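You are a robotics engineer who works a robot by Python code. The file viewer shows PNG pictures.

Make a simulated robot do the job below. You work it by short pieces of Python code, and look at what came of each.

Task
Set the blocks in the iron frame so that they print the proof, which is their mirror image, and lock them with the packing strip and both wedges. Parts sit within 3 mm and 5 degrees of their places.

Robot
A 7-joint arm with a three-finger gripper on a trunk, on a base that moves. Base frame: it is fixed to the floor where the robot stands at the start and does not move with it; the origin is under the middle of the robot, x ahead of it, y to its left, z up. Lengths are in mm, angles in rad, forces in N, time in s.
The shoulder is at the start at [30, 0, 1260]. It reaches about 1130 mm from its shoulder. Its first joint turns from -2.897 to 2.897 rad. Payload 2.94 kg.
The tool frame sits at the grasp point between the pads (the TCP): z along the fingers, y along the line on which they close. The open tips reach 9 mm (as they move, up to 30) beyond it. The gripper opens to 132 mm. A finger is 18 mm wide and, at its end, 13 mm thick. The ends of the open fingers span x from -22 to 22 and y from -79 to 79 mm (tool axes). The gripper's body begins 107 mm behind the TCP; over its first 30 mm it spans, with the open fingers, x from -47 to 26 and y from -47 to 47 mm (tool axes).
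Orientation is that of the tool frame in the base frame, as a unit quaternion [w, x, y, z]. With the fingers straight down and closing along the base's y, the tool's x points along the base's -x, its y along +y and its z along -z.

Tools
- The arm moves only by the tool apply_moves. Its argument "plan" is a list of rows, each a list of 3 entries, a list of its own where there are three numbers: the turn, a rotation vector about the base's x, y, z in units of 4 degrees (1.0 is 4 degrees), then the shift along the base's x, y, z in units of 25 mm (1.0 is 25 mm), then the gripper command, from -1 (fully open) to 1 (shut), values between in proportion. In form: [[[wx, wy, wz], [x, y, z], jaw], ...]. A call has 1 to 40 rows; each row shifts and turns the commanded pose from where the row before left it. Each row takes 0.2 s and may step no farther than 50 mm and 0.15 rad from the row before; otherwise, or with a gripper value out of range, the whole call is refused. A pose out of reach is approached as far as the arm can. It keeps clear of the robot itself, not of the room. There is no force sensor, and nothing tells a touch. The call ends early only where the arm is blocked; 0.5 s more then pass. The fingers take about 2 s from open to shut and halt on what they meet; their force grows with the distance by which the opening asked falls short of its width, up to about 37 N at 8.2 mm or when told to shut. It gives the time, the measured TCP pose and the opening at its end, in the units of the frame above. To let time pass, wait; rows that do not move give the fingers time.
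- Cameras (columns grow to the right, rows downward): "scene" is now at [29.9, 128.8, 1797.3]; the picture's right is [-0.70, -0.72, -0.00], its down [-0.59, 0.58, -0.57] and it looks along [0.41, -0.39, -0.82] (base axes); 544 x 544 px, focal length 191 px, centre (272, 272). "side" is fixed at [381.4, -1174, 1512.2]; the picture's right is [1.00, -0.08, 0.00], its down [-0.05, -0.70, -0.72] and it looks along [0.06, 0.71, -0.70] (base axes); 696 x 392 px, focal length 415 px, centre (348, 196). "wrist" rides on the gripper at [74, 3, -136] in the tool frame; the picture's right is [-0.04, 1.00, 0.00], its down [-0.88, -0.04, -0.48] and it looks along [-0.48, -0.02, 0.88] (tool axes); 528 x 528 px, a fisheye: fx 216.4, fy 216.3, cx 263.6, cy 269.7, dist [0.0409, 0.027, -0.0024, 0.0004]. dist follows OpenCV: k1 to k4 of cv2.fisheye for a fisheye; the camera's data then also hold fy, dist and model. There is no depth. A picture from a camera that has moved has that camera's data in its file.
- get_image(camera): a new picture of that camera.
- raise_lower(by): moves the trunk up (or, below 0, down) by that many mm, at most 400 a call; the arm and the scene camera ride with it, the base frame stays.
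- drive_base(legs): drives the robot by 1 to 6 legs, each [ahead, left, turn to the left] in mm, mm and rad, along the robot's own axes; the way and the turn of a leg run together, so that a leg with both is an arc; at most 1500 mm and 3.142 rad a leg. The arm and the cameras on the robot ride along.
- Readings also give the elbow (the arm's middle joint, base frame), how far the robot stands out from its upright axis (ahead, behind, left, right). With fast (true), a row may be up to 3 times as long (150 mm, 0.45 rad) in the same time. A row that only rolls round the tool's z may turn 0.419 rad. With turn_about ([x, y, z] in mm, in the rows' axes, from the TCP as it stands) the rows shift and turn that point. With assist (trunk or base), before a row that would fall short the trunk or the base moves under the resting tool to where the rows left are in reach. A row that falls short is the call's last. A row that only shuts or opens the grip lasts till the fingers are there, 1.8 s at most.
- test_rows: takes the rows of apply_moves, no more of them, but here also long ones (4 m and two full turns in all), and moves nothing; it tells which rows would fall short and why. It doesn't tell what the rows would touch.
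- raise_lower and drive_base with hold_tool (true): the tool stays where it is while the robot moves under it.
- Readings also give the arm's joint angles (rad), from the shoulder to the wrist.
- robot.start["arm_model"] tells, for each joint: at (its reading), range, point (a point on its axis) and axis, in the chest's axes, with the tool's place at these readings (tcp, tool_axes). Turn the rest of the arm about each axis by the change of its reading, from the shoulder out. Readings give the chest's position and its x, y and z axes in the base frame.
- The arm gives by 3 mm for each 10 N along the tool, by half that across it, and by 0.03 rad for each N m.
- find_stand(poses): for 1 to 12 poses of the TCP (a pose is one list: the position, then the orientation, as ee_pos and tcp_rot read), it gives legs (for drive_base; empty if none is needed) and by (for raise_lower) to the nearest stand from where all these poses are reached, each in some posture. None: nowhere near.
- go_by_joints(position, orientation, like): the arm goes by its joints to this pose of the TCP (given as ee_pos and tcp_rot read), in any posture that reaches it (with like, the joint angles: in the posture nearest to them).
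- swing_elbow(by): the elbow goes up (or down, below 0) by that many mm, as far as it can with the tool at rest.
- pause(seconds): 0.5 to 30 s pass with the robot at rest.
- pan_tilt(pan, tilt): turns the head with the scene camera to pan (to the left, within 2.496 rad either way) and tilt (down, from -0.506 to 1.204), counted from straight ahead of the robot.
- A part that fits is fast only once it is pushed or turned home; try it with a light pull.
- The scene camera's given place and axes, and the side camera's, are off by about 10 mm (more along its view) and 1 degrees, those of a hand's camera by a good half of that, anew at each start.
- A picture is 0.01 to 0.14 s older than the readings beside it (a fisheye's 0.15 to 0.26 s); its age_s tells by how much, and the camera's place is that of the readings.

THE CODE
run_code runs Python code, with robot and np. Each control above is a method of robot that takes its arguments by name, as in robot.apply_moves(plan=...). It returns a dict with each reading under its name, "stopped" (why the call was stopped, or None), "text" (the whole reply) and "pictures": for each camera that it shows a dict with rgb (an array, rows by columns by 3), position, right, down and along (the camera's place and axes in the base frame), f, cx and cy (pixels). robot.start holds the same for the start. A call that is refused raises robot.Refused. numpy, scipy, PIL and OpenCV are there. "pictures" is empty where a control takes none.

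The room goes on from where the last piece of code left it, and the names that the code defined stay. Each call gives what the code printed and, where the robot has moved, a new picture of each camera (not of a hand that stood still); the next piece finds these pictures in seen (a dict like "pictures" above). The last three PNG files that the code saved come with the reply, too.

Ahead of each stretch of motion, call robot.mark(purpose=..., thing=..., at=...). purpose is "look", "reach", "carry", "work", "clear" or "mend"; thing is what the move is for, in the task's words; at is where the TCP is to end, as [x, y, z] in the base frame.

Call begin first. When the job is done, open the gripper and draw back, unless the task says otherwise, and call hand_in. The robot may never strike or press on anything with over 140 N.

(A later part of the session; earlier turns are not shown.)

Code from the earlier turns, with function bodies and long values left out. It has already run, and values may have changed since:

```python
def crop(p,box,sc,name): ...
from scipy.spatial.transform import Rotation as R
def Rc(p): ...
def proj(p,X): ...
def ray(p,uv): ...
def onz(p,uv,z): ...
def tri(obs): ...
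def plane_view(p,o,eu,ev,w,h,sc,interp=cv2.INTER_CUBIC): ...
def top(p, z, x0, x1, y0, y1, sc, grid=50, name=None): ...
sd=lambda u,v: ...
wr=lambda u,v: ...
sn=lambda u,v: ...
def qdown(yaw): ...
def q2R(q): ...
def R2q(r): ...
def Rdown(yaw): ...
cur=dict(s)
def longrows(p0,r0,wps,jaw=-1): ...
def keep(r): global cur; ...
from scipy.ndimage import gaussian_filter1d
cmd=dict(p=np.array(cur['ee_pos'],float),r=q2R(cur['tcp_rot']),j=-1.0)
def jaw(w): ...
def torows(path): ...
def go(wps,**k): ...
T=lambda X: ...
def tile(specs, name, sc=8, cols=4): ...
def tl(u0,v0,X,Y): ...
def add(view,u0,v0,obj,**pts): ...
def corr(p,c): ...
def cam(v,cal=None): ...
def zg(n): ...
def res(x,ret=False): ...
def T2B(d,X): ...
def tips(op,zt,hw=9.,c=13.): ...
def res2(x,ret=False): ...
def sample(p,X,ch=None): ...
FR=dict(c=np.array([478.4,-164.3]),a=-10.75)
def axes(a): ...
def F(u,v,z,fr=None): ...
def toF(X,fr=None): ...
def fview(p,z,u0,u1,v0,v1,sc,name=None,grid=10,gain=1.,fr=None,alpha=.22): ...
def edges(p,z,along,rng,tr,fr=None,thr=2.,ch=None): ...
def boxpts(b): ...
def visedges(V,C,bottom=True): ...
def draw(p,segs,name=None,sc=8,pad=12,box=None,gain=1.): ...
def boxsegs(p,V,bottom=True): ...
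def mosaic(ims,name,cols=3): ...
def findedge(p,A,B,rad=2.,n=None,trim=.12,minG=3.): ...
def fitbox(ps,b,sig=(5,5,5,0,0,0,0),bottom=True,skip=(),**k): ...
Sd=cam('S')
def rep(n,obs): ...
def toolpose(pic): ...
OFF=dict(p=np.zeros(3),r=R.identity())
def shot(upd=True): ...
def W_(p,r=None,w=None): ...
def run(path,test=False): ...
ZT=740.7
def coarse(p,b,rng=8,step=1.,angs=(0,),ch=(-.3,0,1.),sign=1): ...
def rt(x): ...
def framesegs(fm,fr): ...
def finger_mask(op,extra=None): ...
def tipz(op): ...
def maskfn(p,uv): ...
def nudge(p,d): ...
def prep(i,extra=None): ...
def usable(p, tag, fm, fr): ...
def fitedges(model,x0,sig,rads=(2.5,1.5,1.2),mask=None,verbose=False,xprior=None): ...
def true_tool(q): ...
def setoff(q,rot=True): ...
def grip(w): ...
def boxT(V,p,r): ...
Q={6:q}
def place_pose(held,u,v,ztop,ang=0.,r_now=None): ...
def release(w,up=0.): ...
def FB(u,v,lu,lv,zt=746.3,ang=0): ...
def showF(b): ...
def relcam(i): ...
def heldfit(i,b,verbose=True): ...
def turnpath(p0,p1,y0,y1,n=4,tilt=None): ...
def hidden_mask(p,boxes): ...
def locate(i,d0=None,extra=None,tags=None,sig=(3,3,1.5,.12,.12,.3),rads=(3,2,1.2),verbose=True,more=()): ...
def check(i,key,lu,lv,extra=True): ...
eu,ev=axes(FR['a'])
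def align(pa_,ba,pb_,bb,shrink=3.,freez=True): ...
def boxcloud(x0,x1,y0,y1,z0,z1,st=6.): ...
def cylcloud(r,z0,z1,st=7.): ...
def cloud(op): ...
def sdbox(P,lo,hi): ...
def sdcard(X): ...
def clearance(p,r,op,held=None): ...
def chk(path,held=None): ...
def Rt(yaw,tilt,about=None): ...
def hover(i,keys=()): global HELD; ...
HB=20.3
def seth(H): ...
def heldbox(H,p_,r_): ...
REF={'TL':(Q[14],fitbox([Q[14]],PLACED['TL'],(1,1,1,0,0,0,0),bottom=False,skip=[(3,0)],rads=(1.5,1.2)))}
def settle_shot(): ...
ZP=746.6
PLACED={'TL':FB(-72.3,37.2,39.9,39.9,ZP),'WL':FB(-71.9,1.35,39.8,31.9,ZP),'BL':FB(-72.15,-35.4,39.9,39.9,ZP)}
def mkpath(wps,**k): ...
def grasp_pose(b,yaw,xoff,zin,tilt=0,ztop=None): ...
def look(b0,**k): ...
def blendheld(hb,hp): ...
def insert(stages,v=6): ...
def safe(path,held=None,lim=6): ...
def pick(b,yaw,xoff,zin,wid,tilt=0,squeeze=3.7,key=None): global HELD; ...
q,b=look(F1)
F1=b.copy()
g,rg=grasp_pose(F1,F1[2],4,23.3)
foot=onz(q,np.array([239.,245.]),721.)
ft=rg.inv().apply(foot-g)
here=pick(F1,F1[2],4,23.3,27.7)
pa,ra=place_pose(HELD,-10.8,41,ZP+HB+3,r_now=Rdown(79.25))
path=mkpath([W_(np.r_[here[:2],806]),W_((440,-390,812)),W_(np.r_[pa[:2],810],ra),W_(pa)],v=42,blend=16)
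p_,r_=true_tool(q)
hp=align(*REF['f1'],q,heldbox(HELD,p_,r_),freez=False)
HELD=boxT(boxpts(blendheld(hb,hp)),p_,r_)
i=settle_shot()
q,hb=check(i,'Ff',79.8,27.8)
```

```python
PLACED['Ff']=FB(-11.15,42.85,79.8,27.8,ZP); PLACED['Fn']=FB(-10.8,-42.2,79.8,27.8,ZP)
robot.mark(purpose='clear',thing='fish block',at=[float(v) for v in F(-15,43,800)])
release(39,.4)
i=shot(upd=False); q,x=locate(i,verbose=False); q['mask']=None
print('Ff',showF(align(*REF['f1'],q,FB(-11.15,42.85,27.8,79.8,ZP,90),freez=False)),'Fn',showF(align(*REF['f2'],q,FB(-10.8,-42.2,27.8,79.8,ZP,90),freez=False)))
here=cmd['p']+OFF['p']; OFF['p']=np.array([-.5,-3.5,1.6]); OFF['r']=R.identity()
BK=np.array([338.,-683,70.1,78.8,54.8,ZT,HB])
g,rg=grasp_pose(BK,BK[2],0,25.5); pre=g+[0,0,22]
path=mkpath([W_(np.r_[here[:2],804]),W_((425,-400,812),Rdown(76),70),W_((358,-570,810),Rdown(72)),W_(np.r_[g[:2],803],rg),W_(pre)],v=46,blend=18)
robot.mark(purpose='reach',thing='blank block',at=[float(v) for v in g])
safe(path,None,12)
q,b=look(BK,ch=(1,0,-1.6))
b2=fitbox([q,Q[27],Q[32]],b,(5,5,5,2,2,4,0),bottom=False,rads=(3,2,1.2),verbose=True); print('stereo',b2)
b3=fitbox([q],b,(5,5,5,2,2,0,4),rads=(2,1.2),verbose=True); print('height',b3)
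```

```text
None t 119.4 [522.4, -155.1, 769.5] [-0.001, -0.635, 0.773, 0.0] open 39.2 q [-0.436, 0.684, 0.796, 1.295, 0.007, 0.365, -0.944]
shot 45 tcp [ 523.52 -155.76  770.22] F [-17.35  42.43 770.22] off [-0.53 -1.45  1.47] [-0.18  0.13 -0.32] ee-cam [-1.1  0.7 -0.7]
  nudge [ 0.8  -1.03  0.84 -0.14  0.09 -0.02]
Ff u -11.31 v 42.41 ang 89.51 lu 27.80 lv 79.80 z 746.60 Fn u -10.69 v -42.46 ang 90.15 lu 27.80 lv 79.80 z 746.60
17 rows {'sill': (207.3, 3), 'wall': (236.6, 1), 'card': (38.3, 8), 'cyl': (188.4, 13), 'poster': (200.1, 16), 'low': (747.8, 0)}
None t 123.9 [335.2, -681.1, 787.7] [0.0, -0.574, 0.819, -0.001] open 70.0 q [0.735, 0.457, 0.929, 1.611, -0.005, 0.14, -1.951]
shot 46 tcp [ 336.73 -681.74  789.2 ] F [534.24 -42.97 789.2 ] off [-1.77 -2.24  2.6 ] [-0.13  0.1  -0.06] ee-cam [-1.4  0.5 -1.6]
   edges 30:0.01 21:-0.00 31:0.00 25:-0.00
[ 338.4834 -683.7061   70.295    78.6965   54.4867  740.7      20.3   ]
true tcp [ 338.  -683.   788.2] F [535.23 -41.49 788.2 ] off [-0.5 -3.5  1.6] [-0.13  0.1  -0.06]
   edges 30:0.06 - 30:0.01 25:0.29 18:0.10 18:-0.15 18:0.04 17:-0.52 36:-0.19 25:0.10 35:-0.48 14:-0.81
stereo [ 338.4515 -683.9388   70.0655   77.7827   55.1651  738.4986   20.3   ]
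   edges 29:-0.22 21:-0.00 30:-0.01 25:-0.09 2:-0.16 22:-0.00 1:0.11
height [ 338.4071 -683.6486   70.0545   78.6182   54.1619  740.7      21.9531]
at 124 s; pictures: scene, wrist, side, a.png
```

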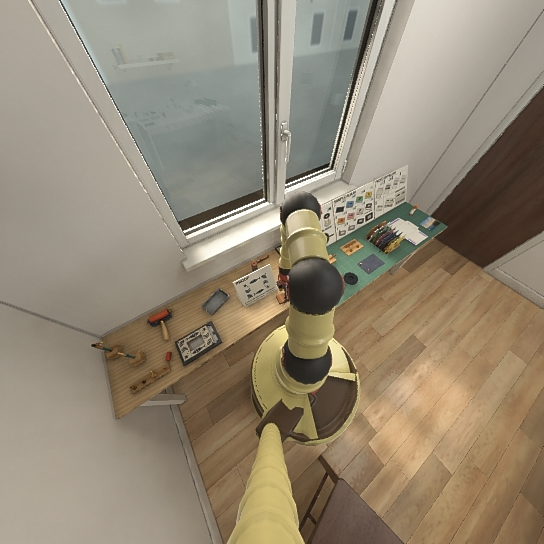

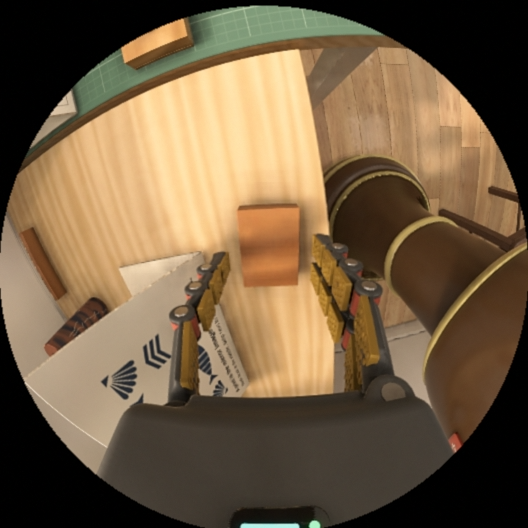

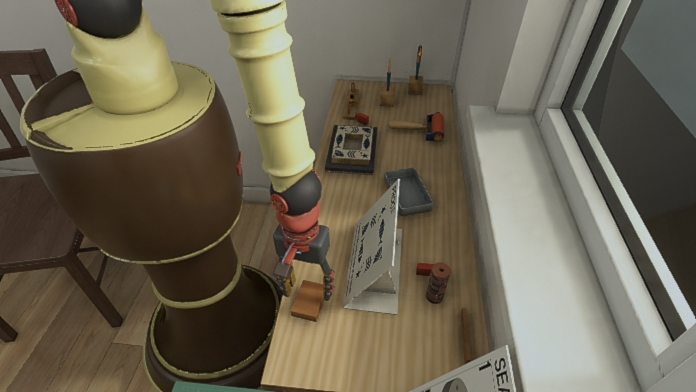

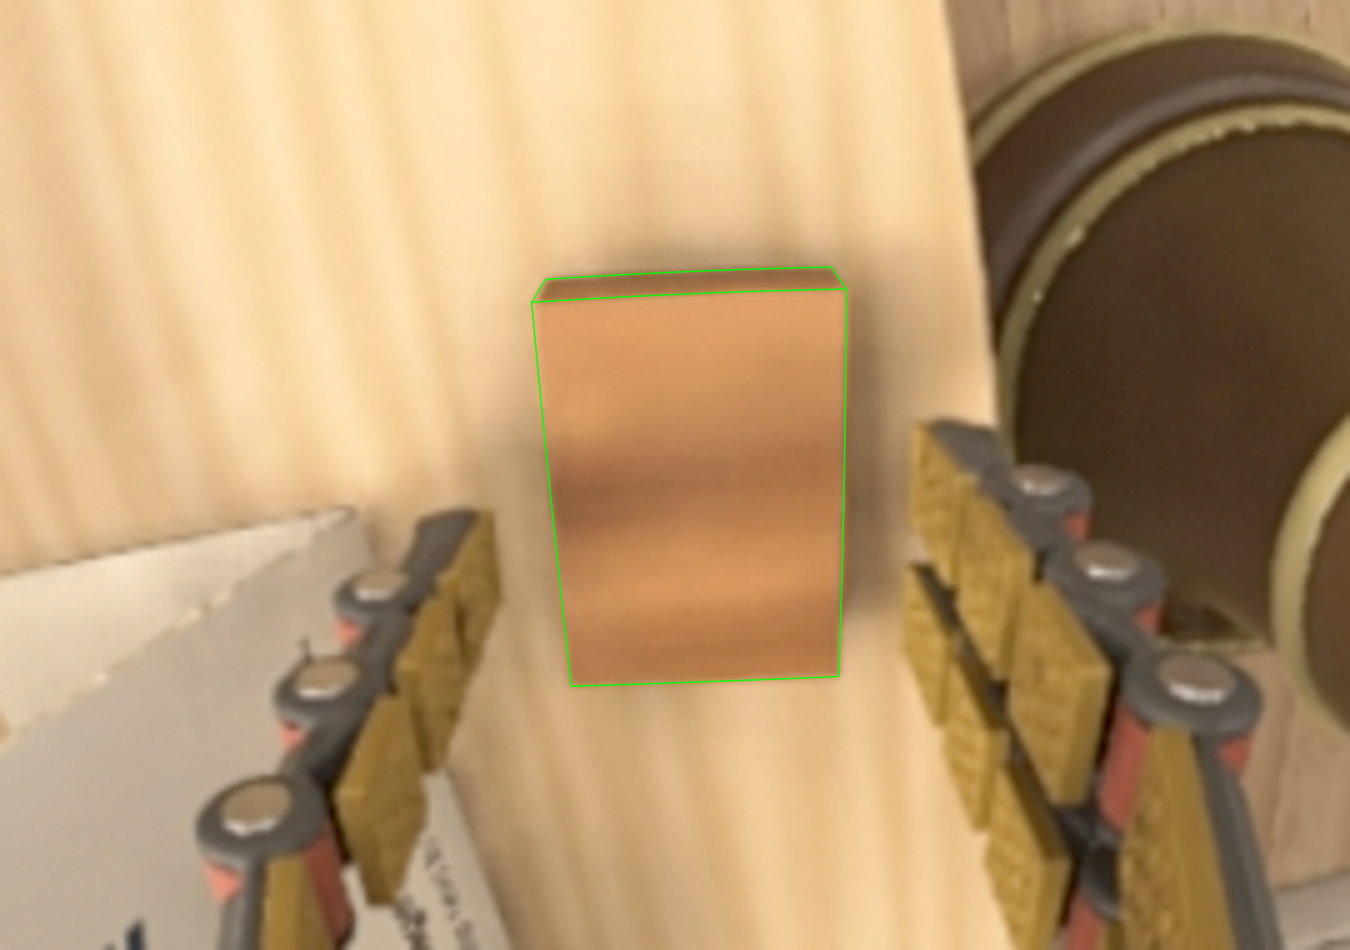

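```python
BK=b.copy(); REF['bk']=(q,BK.copy())
here=pick(BK,BK[2],0,24.8,54.6)
OFF['p']=np.array([-.3,-3.6,1.4]); OFF['r']=R.identity()
pa,ra=place_pose(HELD,-10.8,0.2,ZP+HB+3.5,r_now=Rdown(79.25))
path=mkpath([W_(np.r_[here[:2],806]),W_((358,-570,814),Rdown(72)),W_((420,-400,816),Rdown(76)),W_(np.r_[pa[:2],812],ra),W_(pa)],v=42,blend=18)
robot.mark(purpose='carry',thing='blank block',at=[float(v) for v in pa-[0,0,HB-2]])
safe(path,HELD,10)
i=settle_shot(); q,hb=hover(i,['WR','Fn','Ff'])
p_,r_=true_tool(q)
qq=dict(q); qq['mask']=None
print(showF(fitbox([qq],hb,(2,2,2,2,2,0,3),rads=(1.5,1.2),verbose=True)))
```

```text
3 rows {'sill': (271.7, 0), 'wall': (318.7, 1), 'card': (27.7, 2), 'cyl': (190.5, 1), 'poster': (199.0, 1), 'low': (737.1, 2)}
None t 125.3 [337.4, -682.9, 763.2] [0.0, -0.574, 0.819, -0.001] open 70.0 q [0.735, 0.513, 0.937, 1.569, -0.003, 0.117, -1.953]
None t 126.3 [337.5, -682.9, 763.7] [-0.001, -0.577, 0.817, 0.0] open 55.7 q [0.735, 0.513, 0.937, 1.569, -0.007, 0.12, -1.958]
shot 47 tcp [ 337.12 -683.13  766.6 ] F [535.53 -42.33 766.6 ] off [-1.86 -2.92  2.7 ] [-0.14  0.27  0.22] ee-cam [ 0.4  0.2 -2.9]
   edges 23:-0.09 23:0.11 28:-0.26 28:0.08
in hand [ 0.26 -0.41 24.8 ] yaw 179.92
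18 rows {'sill': (242.7, 12), 'wall': (288.4, 17), 'card': (37.3, 0), 'cyl': (197.7, 2), 'poster': (198.8, 0), 'low': (727.4, 0)}
None t 131.0 [477.8, -153.6, 794.3] [-0.001, -0.635, 0.772, 0.0] open 55.7 q [-0.478, 0.576, 0.798, 1.456, 0.003, 0.309, -0.902]
shot 48 tcp [ 478.25 -152.48  795.85] F [-12.13  -2.65 795.85] off [-2.57 -2.1   2.05] [-0.05 -0.05 -0.12] ee-cam [-0.5 -0.8 -1.5]
  nudge [ 1.5  -1.51  0.08 -0.19 -0.03 -0.09]
true tcp [ 479.94 -154.46  795.68] F [-10.51  -0.62 795.68] off [-0.87 -4.08  1.88] [-0.24 -0.09 -0.2 ]
   edges 15:0.00 11:0.26 9:-0.01 18:0.08
  WR u 50.20 v 0.17 ang -0.04 lu 39.80 lv 31.90 z 746.60 | was u 50.30 v 0.60 ang 0.00 lu 39.80 lv 31.90 z 746.60
   edges 12:-0.01 - - 9:0.08
  Fn u -11.09 v -41.96 ang -0.42 lu 79.80 lv 27.80 z 746.60 | was u -10.80 v -42.20 ang 0.00 lu 79.80 lv 27.80 z 746.60
   edges 12:0.05 15:0.02 - -
  Ff u -11.69 v 42.54 ang -0.64 lu 79.80 lv 27.80 z 746.60 | was u -11.15 v 42.85 ang 0.00 lu 79.80 lv 27.80 z 746.60
   edges 26:-0.02 22:0.10 28:-0.56 28:0.20
  held u -10.05 v -0.22 ang 89.96 lu 54.49 lv 78.70 z 770.88 | predicted u -10.13 v -0.22 ang 89.80 lu 54.49 lv 78.70 z 770.88
  tilt of held [ 0.21 -0.09 -0.21  0.09]
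   edges 26:-0.08 21:-0.01 29:-0.55 28:-0.11 2:-0.07 23:0.05 2:0.04
u -10.10 v -0.38 ang 89.83 lu 54.74 lv 78.36 z 770.88
at 131 s; pictures: scene, wrist, side, a.png
```

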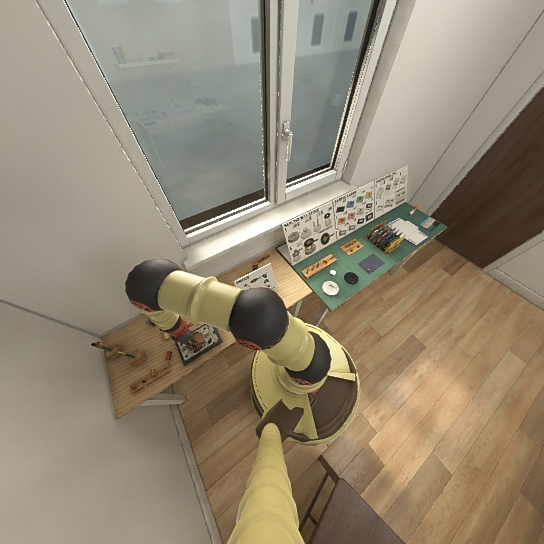

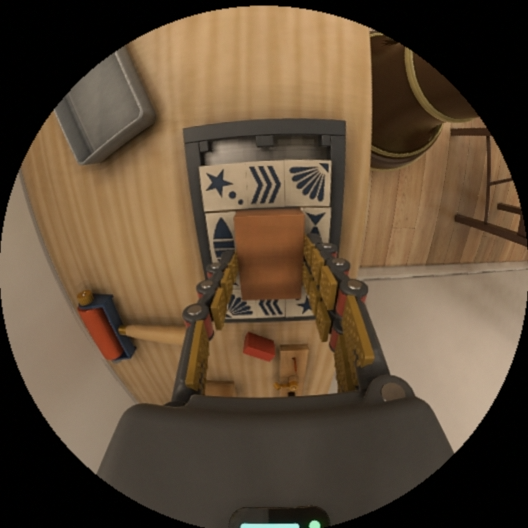

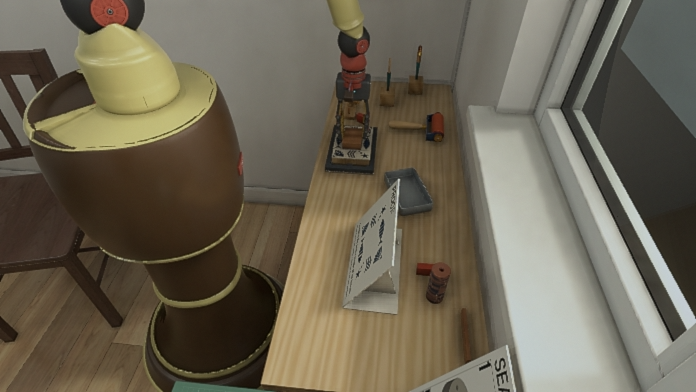

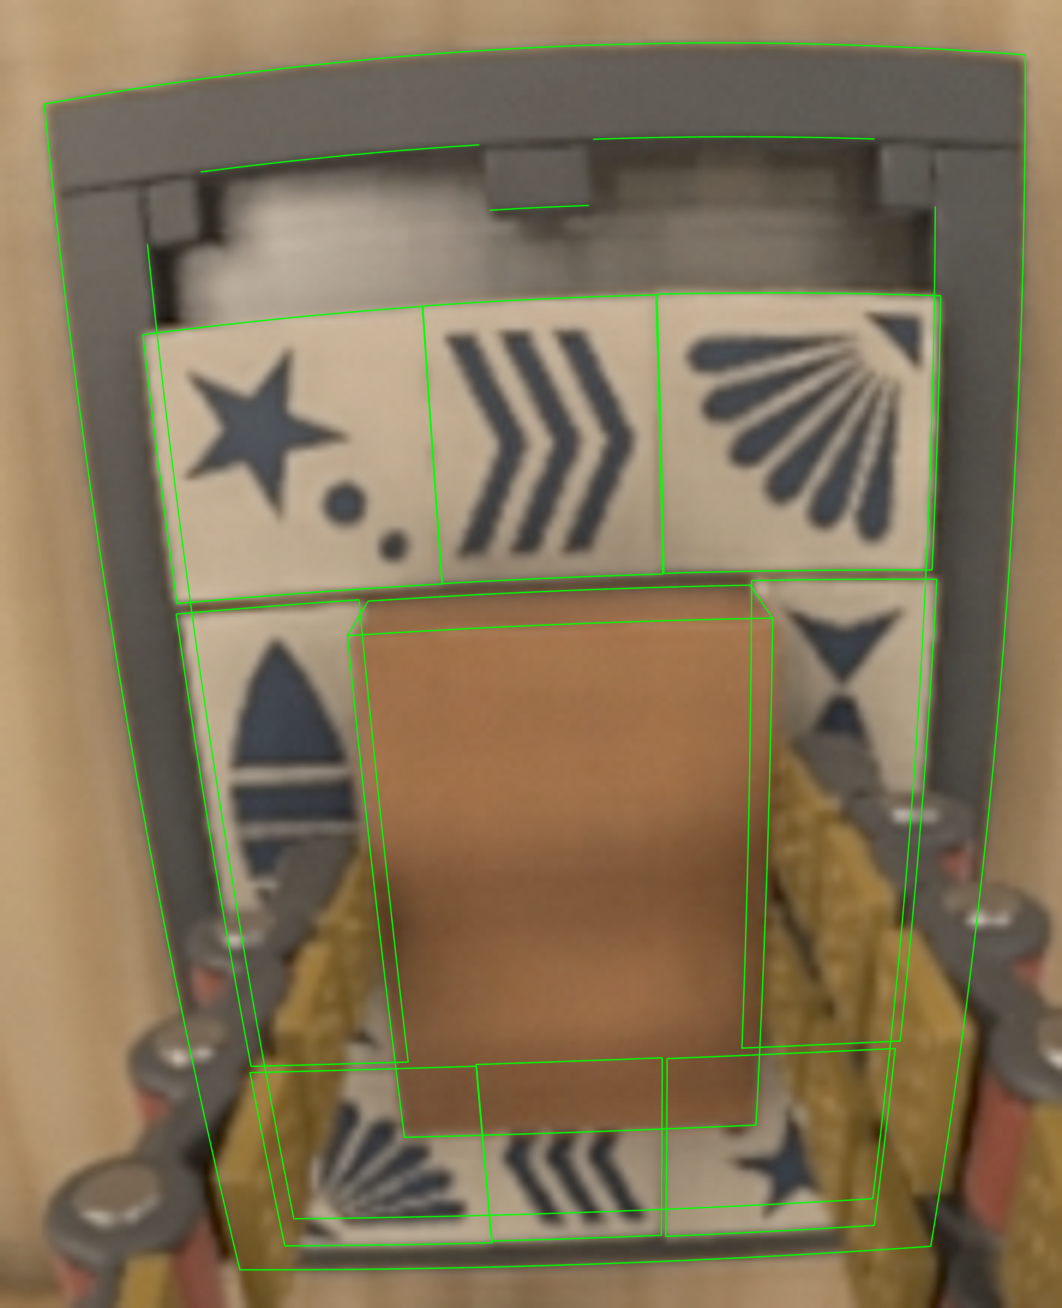

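```python
def fitheld(q,H,sig=(3,3,3,0,0,0),rads=(2,1.2),edges=None,verbose=True):
    """free pose of a held box: shift xyz and turn xyz (deg), base axes"""
    p_,r_=true_tool(q); V0=p_+r_.apply(H); c=V0[:4].mean(0); E=edges or visedges(V0,q['position'])
    qq=dict(q); qq['mask']=None
    mv=lambda x:c+x[:3]+R.from_rotvec(np.radians(x[3:6])).apply(V0-c)
    x=fitedges(lambda x:(lambda V:[(qq,V[i],V[j]) for i,j in E])(mv(x)),np.zeros(6),sig,rads=rads,verbose=verbose); return mv(x),x
qb=REF['bk'][0]
bz=fitbox([qb],[337.5,-681.5,70.2,79.7,55.7,738,17.5],(5,5,5,0,0,4,4),rads=(2,1.2),verbose=True); print(bz,'bottom',bz[5]-bz[6])
h0=hb.copy(); h0[3:7]=79.7,55.7,hb[5]-3,17.3; h0[:2]-=1.4*eu[:2]
h1=fitbox([qq],h0,(2,2,2,0,0,3,0),rads=(1.5,1.2),verbose=True); print(showF(h1),'in hand',boxT(boxpts(h1),p_,r_)[:4].mean(0))
h2=fitbox([qq],h0,(2,2,2,0,0,3,0),rads=(1.5,1.2),skip=[(0,1),(2,3)],verbose=True); print(showF(h2))
Hh=boxT(boxpts(h1),p_,r_); V,x=fitheld(q,Hh,(2,2,2,2,2,2)); print(x.round(2),toF(V).round(2))
a=draw(q,boxsegs(q,boxpts(h1)),sc=8,pad=12,gain=1.3); c=draw(q,[(A,A) for A,B in boxsegs(q,boxpts(h1))],sc=8,pad=12,gain=1.3); mosaic([a,c],'a.png')
```

```text
edges 30:0.16 21:-0.14 30:0.19 25:-0.19 2:-0.52 22:-0.03 1:0.16
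[ 338.951  -682.4605   70.1684   79.7      55.7     737.5576   22.6185] bottom 714.9391419694149
   edges 26:-0.11 21:-0.00 29:-0.39 28:0.08 2:-0.37 26:-0.72 2:0.15
u -11.27 v -0.42 ang 89.89 lu 55.70 lv 79.70 z 768.30 in hand [-0.9037 -0.2055 27.3751]
   edges 22:-0.08 28:0.05 2:-0.28 26:-0.79 2:0.17
u -11.31 v -0.31 ang 89.52 lu 55.70 lv 79.70 z 768.18
   edges 26:0.04 21:-0.04 31:-0.14 28:0.26 1:-1.05 26:-0.18 2:0.30
[ 0.11 -0.68  1.5  -0.6   1.51  0.95] [[ 28.81  28.25 769.73]
 [-50.87  27.06 768.53]
 [-50.07 -28.61 769.86]
 [ 29.61 -27.43 771.07]
 [ 29.08  27.84 752.44]
 [-50.61  26.65 751.24]
 [-49.8  -29.02 752.57]
 [ 29.88 -27.84 753.77]]
at 131 s; pictures: a.png
```

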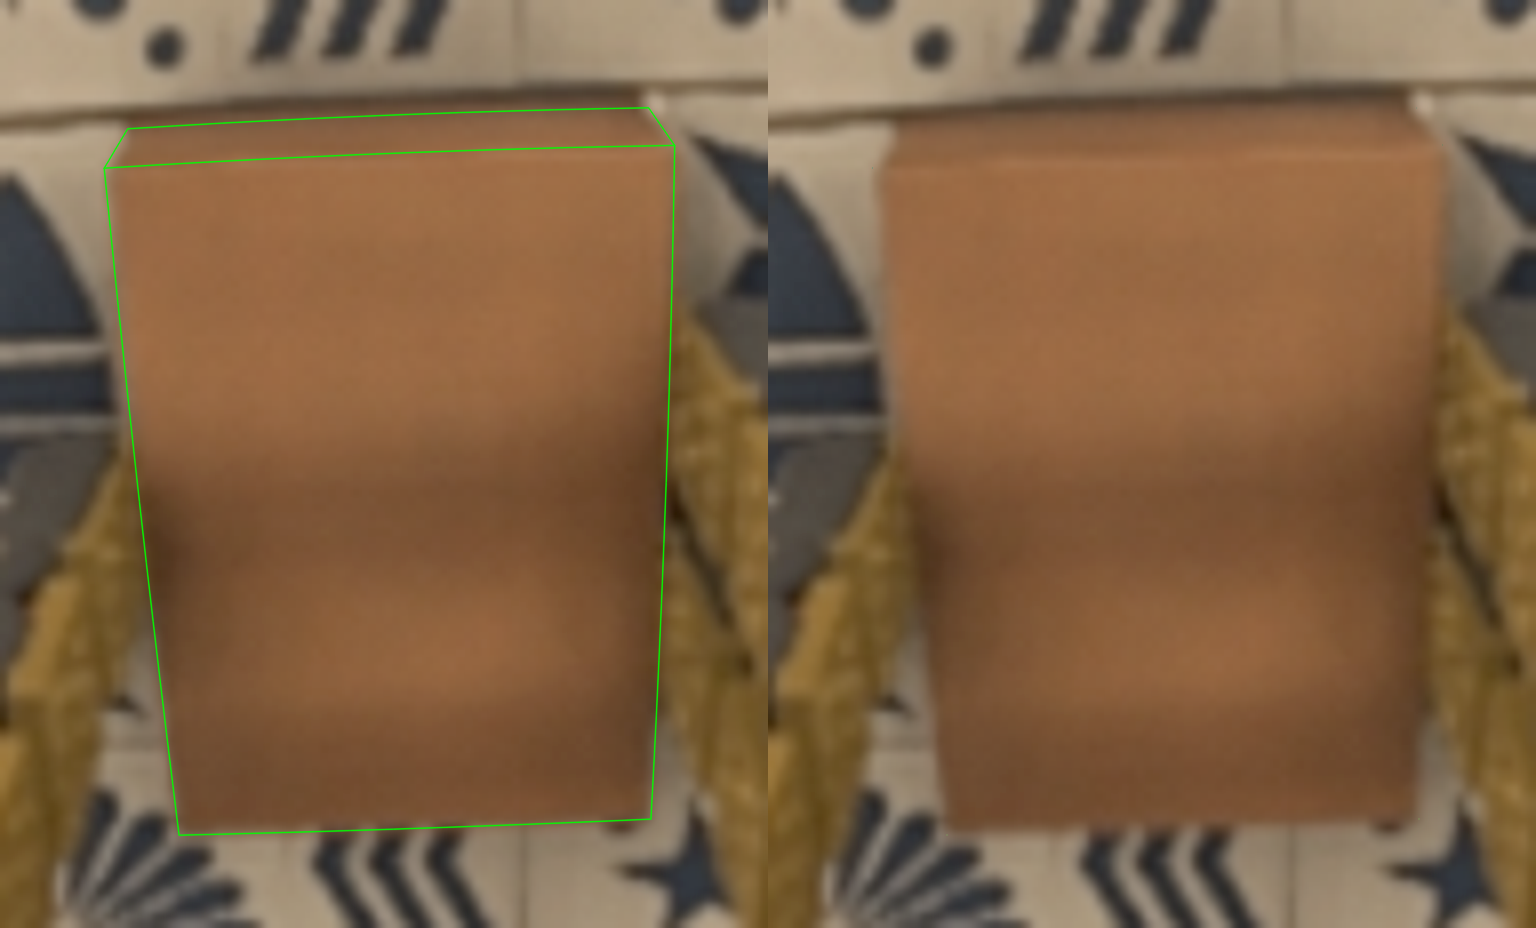

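```python
def zprofile(p,u=None,v=None,rng=(-10,10),zr=(712,752)):
    z=np.arange(zr[0],zr[1],.05); s_=np.linspace(*rng,30); zz,ss=np.meshgrid(z,s_)
    X=F(u+0*ss,ss,zz) if u is not None else F(ss,v+0*ss,zz)
    pr=np.stack([sample(p,X,ch).mean(0) for ch in np.eye(3)],1); G=np.linalg.norm(gaussian_filter1d(np.gradient(pr,z,axis=0),6,axis=0),axis=1)
    cr=gaussian_filter1d(np.gradient((pr[:,0]-pr[:,2])/pr.sum(1),z),6)*300
    pk=lambda a,t:[(round(float(z[i]),1),round(float(a[i]),1)) for i in range(1,len(z)-1) if a[i]>a[i-1] and a[i]>=a[i+1] and a[i]>t]
    return pk(G,4),pk(np.abs(cr),2)
for k in (25,26,29,31): print(k,zprofile(Q[k],u=-52.0))
print(26,'WR',zprofile(Q[26],u=68.5))
print(43,zprofile(Q[43],v=-28.4,rng=(0,25)))
for k in (27,41):
    pass
tile([(Q[27],(62,195),40,'27 blank'),(Q[27],(280,312),40,'27 fish'),(Q[32],(190,145),40,'32 blank'),(Q[46],(45,265),40,'46 strip'),(Q[32],(468,235),40,'32 strip'),(Q[41],(328,38),40,'41 blank')],'a.png',sc=6,cols=3)
```

```text
25 ([(712.6, 5.6), (723.0, 8.7), (726.0, 5.1), (742.6, 9.6), (746.0, 36.2), (749.4, 49.1)], [(723.7, 10.6), (728.2, 2.4), (742.8, 8.1), (744.9, 10.4), (749.4, 2.1), (751.4, 4.3)])
26 ([(715.0, 5.5), (718.0, 4.2), (722.9, 9.1), (732.3, 5.9), (736.6, 4.3), (743.6, 8.8), (746.4, 49.5), (749.4, 46.9)], [(724.7, 9.7), (732.2, 2.9), (743.5, 8.6), (746.1, 12.1), (751.8, 4.4)])
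29 ([(719.9, 5.3), (746.2, 25.2)], [(724.7, 6.8), (744.7, 8.0)])
31 ([(720.8, 7.0), (746.5, 29.6)], [(724.5, 6.9), (743.4, 8.2), (745.7, 8.4)])
26 WR ([(724.2, 10.0), (745.4, 28.2)], [(715.0, 2.4), (722.0, 4.3), (726.4, 5.1), (743.1, 10.2)])
43 ([(745.7, 28.9)], [(725.1, 5.0), (744.1, 7.9)])
at 131 s; pictures: a.png
```

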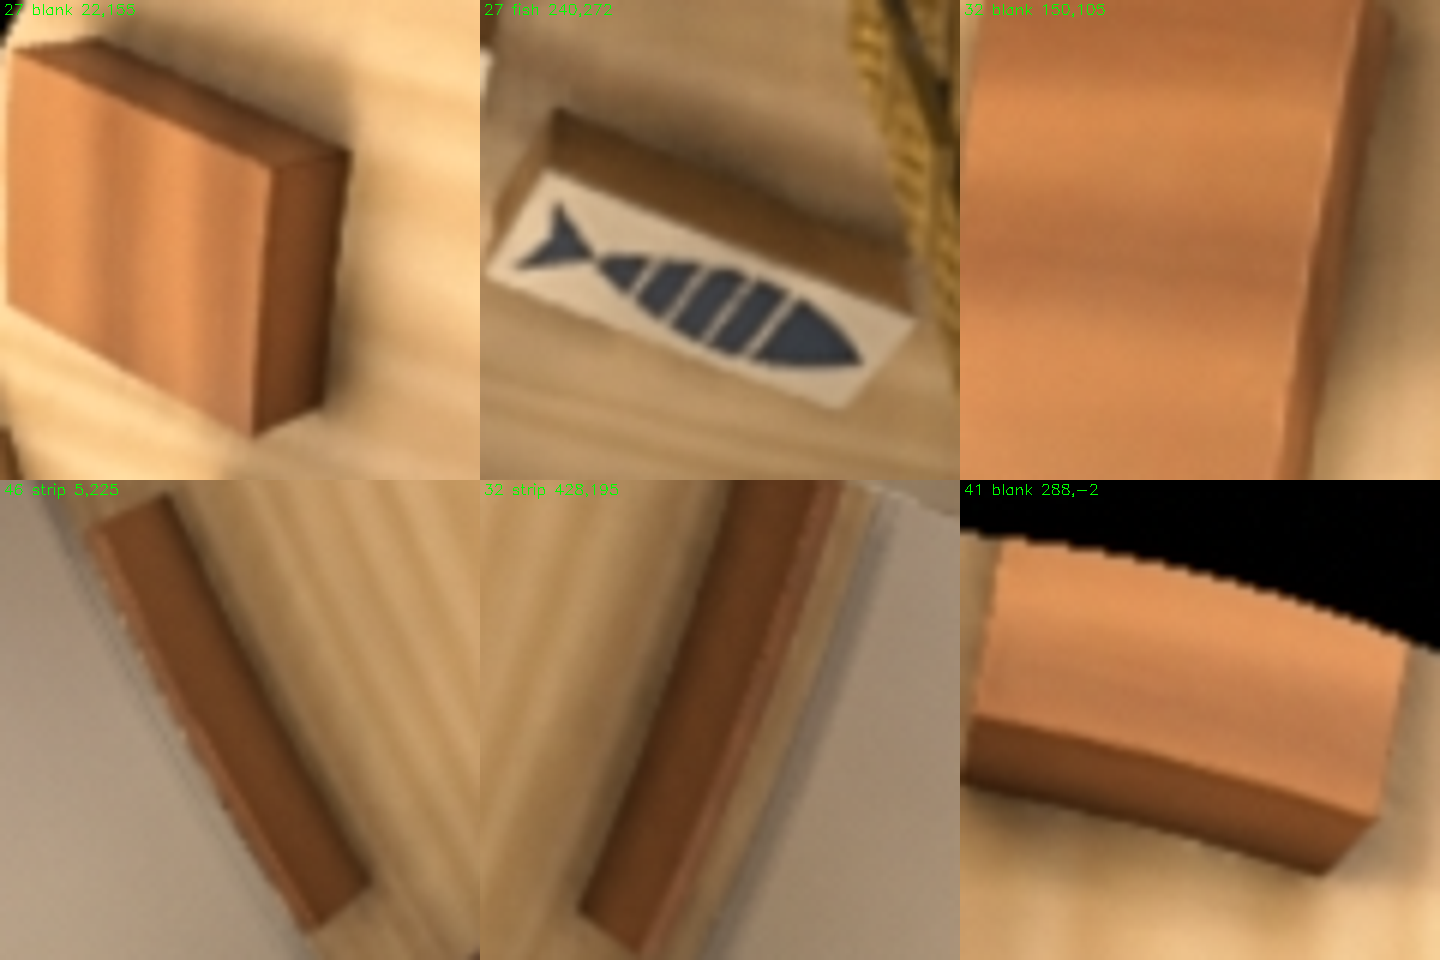

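```python
HB=22.
b27=fitbox([Q[27]],[337.5,-682.5,70.2,79.7,55.7,737.7,19],(5,5,5,0,0,3,3),rads=(2,1.2),verbose=True); print(b27)
h=h1.copy(); h[5]=768.0; h[6]=19.0; h[2]=FR['a']+89.8; h[:2]=F(-11.35,-0.37,0)[:2]
HELD=boxT(boxpts(h),p_,r_); print(toF(p_+r_.apply(HELD)).round(1))
def rolled(u,vf,zf,roll,r_now=None):
    p,r=place_pose(HELD,u,vf-55.7/2,zf+19.0,r_now=r_now); piv=F(u,vf,zf); Rr=R.from_rotvec(-eu*np.radians(roll))
    return piv+Rr.apply(p-piv),Rr*r
R0=OFF['r']*cmd['r']
p,r=rolled(-10.9,27.0,748.3,3.5,R0); print(toF(p+r.apply(HELD)).round(1))
go([W_(p,r)],v=6,w=.022,acc=4)
i=settle_shot(); q,x=locate(i,extra=HELD,verbose=False); setoff(q); p_,r_=true_tool(q)
print('predicted',toF(p_+r_.apply(HELD))[4:].round(2).tolist())
V,x=fitheld(q,HELD,(2,2,0,0,0,1),edges=[(0,1),(1,2),(2,3),(3,0)]); print(x.round(2),toF(V)[4:].round(2).tolist())
for k in ('Ff','Fn','WR'): print(k,showF(fitbox([q],PLACED[k],(1.5,1.5,1.5,0,0,0,0),bottom=False,rads=(1.5,1.2),mask=maskfn)))
draw(q,boxsegs(q,V),'a.png',sc=8,pad=28,gain=1.3)
```

```text
edges 18:0.01 18:-0.10 19:0.20 17:0.01 17:0.00 5:0.02 18:-0.05 5:-0.01
[ 338.4706 -686.8683   70.206    79.7      55.7     736.6913   21.421 ]
[[ 28.6  27.3 768. ]
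 [-51.1  27.6 768. ]
 [-51.3 -28.1 768. ]
 [ 28.4 -28.4 768. ]
 [ 28.6  27.3 749. ]
 [-51.1  27.6 749. ]
 [-51.3 -28.1 749. ]
 [ 28.4 -28.4 749. ]]
[[ 28.9  28.2 767.3]
 [-50.8  28.2 767.3]
 [-50.7 -27.4 770.7]
 [ 29.  -27.4 770.7]
 [ 28.9  27.  748.3]
 [-50.8  27.  748.3]
 [-50.7 -28.6 751.7]
 [ 29.  -28.6 751.7]]
None t 132.5 [482.5, -154.4, 794.3] [-0.021, -0.638, 0.77, 0.024] open 55.7 q [-0.456, 0.604, 0.775, 1.422, 0.098, 0.389, -1.019]
shot 49 tcp [ 480.88 -154.19  794.48] F [-10.95   0.25 794.48] off [-2.24 -2.92 -0.25] [-0.01  0.07 -0.16] ee-cam [ 1.2 -0.3 -0.1]
  nudge [ 1.91 -0.74  1.65 -0.22  0.01  0.04]
true tcp [ 482.71 -155.46  795.82] F [-10.04   2.29 795.82] off [-0.41 -4.19  1.09] [-0.24  0.08 -0.12]
predicted [[28.96, 27.4, 747.46], [-50.74, 27.29, 747.42], [-50.67, -28.3, 750.98], [29.03, -28.19, 751.02]]
   edges 24:-0.06 21:-0.08 30:-0.58 28:-0.19
[ 0.01  0.07  0.    0.    0.   -0.17] [[28.96, 27.28, 747.46], [-50.74, 27.4, 747.42], [-50.82, -28.19, 750.98], [28.88, -28.31, 751.02]]
Ff u -11.60 v 42.52 ang -0.45 lu 79.80 lv 27.80 z 746.60
Fn u -11.08 v -42.07 ang -0.18 lu 79.80 lv 27.80 z 746.60
WR u 50.25 v 0.11 ang -0.08 lu 39.80 lv 31.90 z 746.60
at 133 s; pictures: scene, wrist, side, a.png
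```

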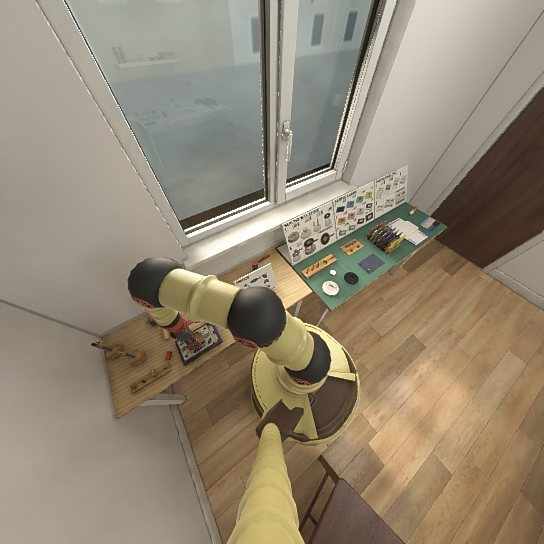

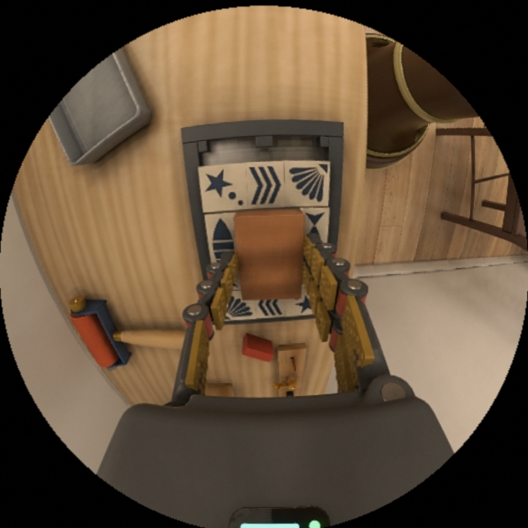

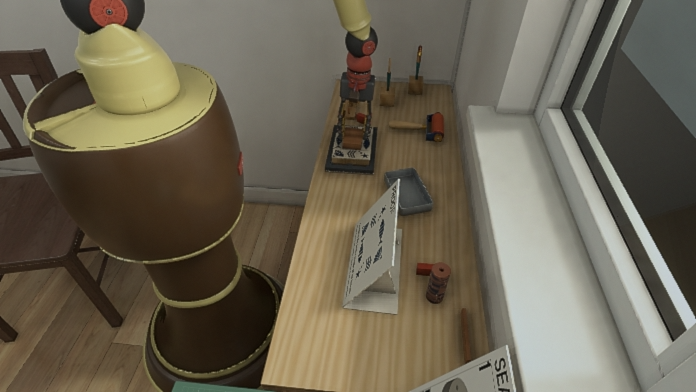

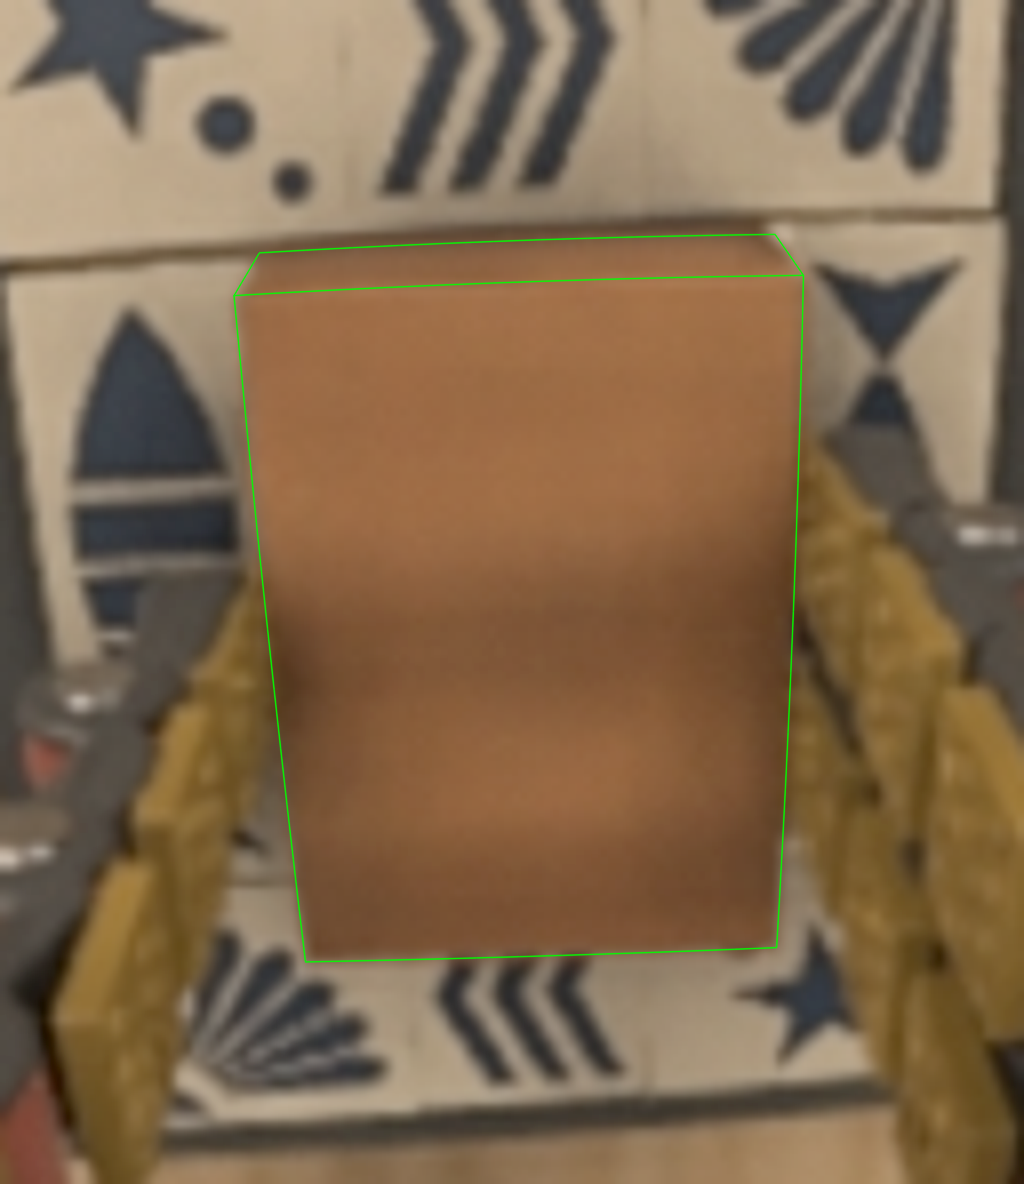

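```python
R0=R.from_rotvec(eu*np.radians(3.5))*OFF['r']*cmd['r']
st=[(27.4,746.2,3.5),(28.3,745.3,3.5),(28.9,744.2,3.4),(28.8,741,2.2),(28.4,737,.8),(28.2,733.5,0),(28.2,730.6,0)]
path=[]
for vf,zf,ro in st:
    p,r=rolled(-10.9,vf,zf,ro,R0); w=W_(p,r); path.append((w[0],w[1],cmd['j']))
print(toF(p),'tips at',p[2]-29.7)
run(path)
i=settle_shot(); q,x=locate(i,extra=HELD,verbose=False); p_,r_=true_tool(q); print('tcp',toF(p_).round(2),'extra',(p_-cmd['p']-OFF['p']).round(2),cur['opening'])
V,x=fitheld(q,HELD,(2,2,2,0,0,1),edges=[(0,1),(1,2),(2,3),(3,0)]); print(x.round(2),toF(V)[:4].round(2).tolist())
draw(q,boxsegs(q,V,False),'a.png',sc=7,pad=35,gain=1.3)
```

```text
[-10.0588   0.1046 777.2812] tips at 747.5811951271033
None t 134.6 [479.0, -153.1, 777.7] [0.0, -0.639, 0.769, 0.001] open 55.7 q [-0.476, 0.613, 0.801, 1.431, 0.007, 0.293, -0.915]
shot 50 tcp [ 478.07 -152.83  779.13] F [-11.76  -2.77 779.13] off [-2.91 -1.98  2.95] [0.01 0.08 0.14] ee-cam [ 0.8 -0.3 -1.5]
  nudge [ 1.88 -1.57  0.46 -0.16  0.02 -0.06]
tcp [-10.19  -0.51 779.37] extra [-0.58  0.24  2.09] 55.7
   edges 28:-0.06 21:0.05 26:-0.18 28:0.07
[ 0.47 -0.21  0.37  0.    0.    0.16] [[28.72, 28.31, 751.99], [-50.98, 27.81, 752.11], [-50.63, -27.89, 752.14], [29.07, -27.39, 752.02]]
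at 135 s; pictures: scene, wrist, side, a.png
```

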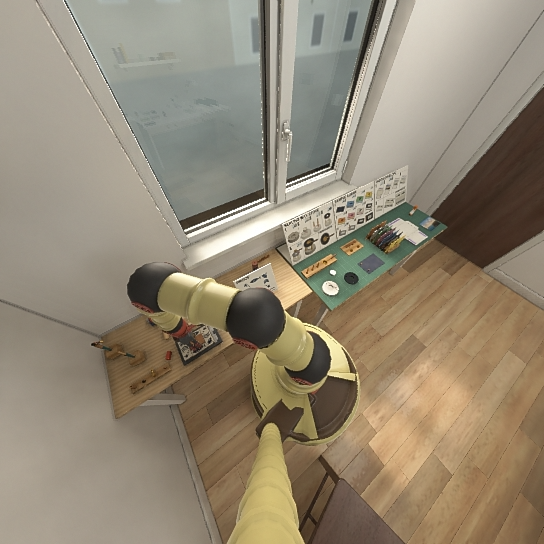

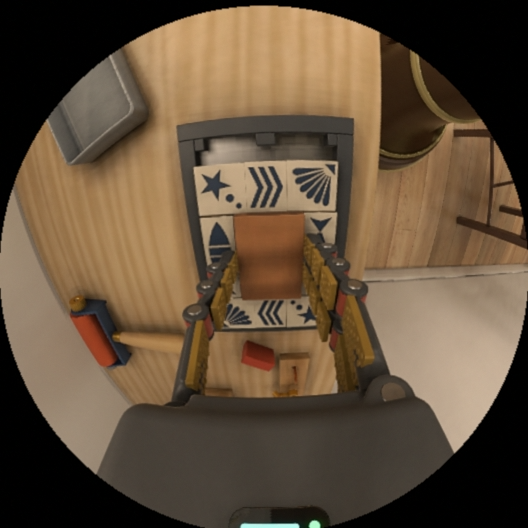

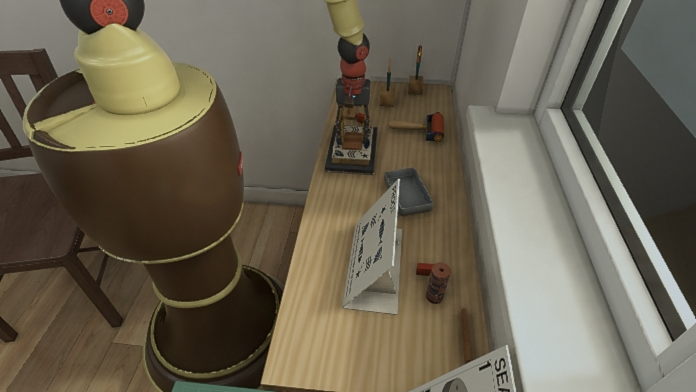

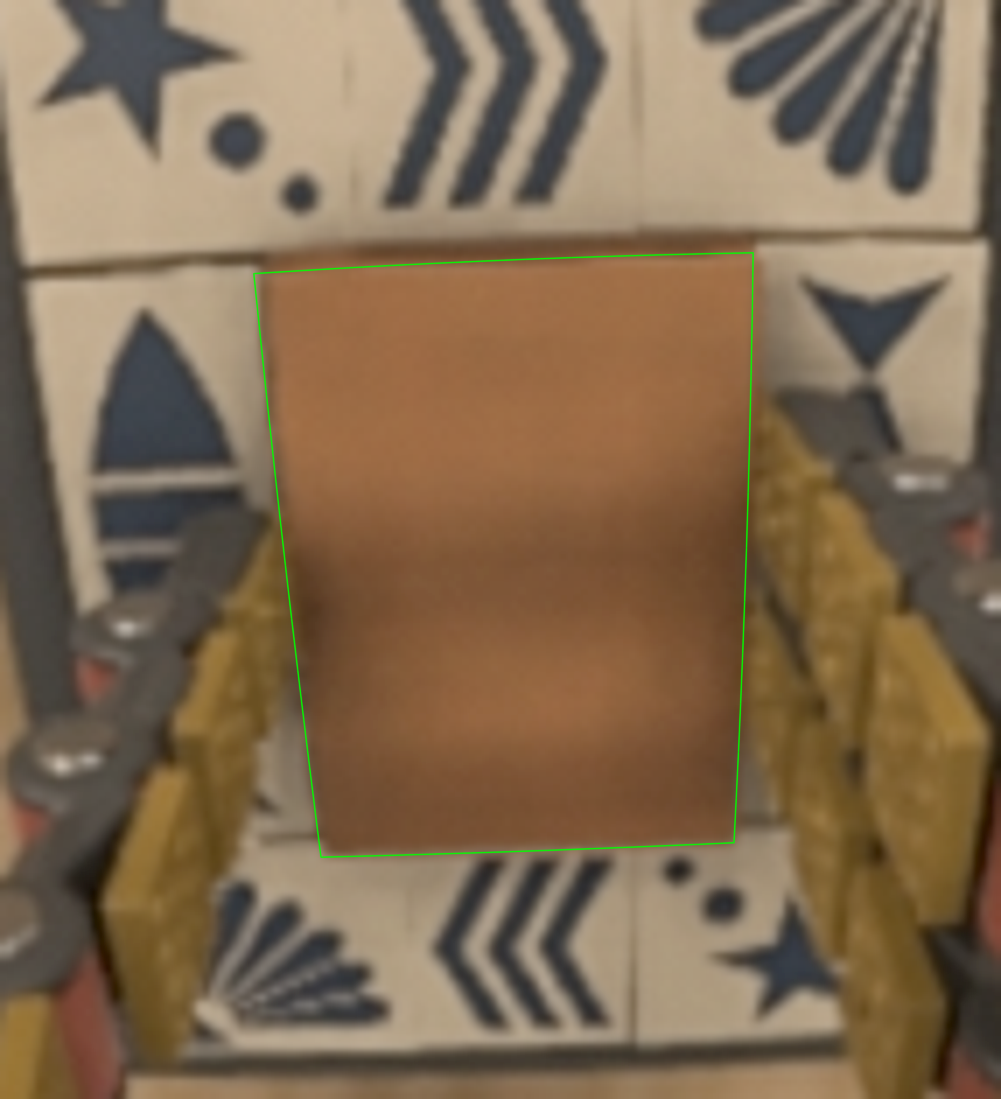

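```python
robot.mark(purpose='clear',thing='blank block',at=[float(v) for v in F(-10,0,805)])
release(64,2.0)
i=settle_shot(); q,x=locate(i,verbose=False); p_,r_=true_tool(q); print('tcp',toF(p_).round(2),(p_-cmd['p']).round(2)); q['mask']=None
b=fitbox([q],FB(-10.9,0.2,79.7,55.7,743.6),(2,2,2,0,0,4,0),bottom=False,rads=(2.5,1.5,1.2),verbose=True); print(showF(b))
draw(q,boxsegs(q,boxpts(b),False)[:0]+[(F(-60,-50,746),F(-60,-50,746)),(F(75,60,746),F(75,60,746)),(F(75,-60,746),F(75,-60,746))],'a.png',sc=7,pad=12,gain=1.3)
# strip from earlier views
q32,q46=Q[32],Q[46]
tile([(q46,(45,265),45,'46'),(q32,(468,235),45,'32'),(Sd,(468,337),45,'side')],'b.png',sc=6,cols=3)
```

```text
None t 136.2 [479.2, -153.0, 777.8] [-0.001, -0.639, 0.769, 0.001] open 64.1 q [-0.478, 0.611, 0.801, 1.431, 0.002, 0.295, -0.909]
shot 51 tcp [ 478.24 -152.6   779.31] F [-12.01  -2.64 779.31] off [-2.74 -1.76  1.13] [-0.06  0.17  0.14] ee-cam [ 1.  -0.3 -1.5]
  nudge [ 1.91 -1.56  0.57 -0.19  0.01 -0.05]
tcp [-10.39  -0.35 779.63] [-0.8  -3.78  1.44]
   edges 28:-0.10 33:0.08 23:-0.13 34:0.08
u -8.23 v 0.22 ang -0.15 lu 79.70 lv 55.70 z 751.81
at 137 s; pictures: scene, wrist, side, a.png, b.png
```

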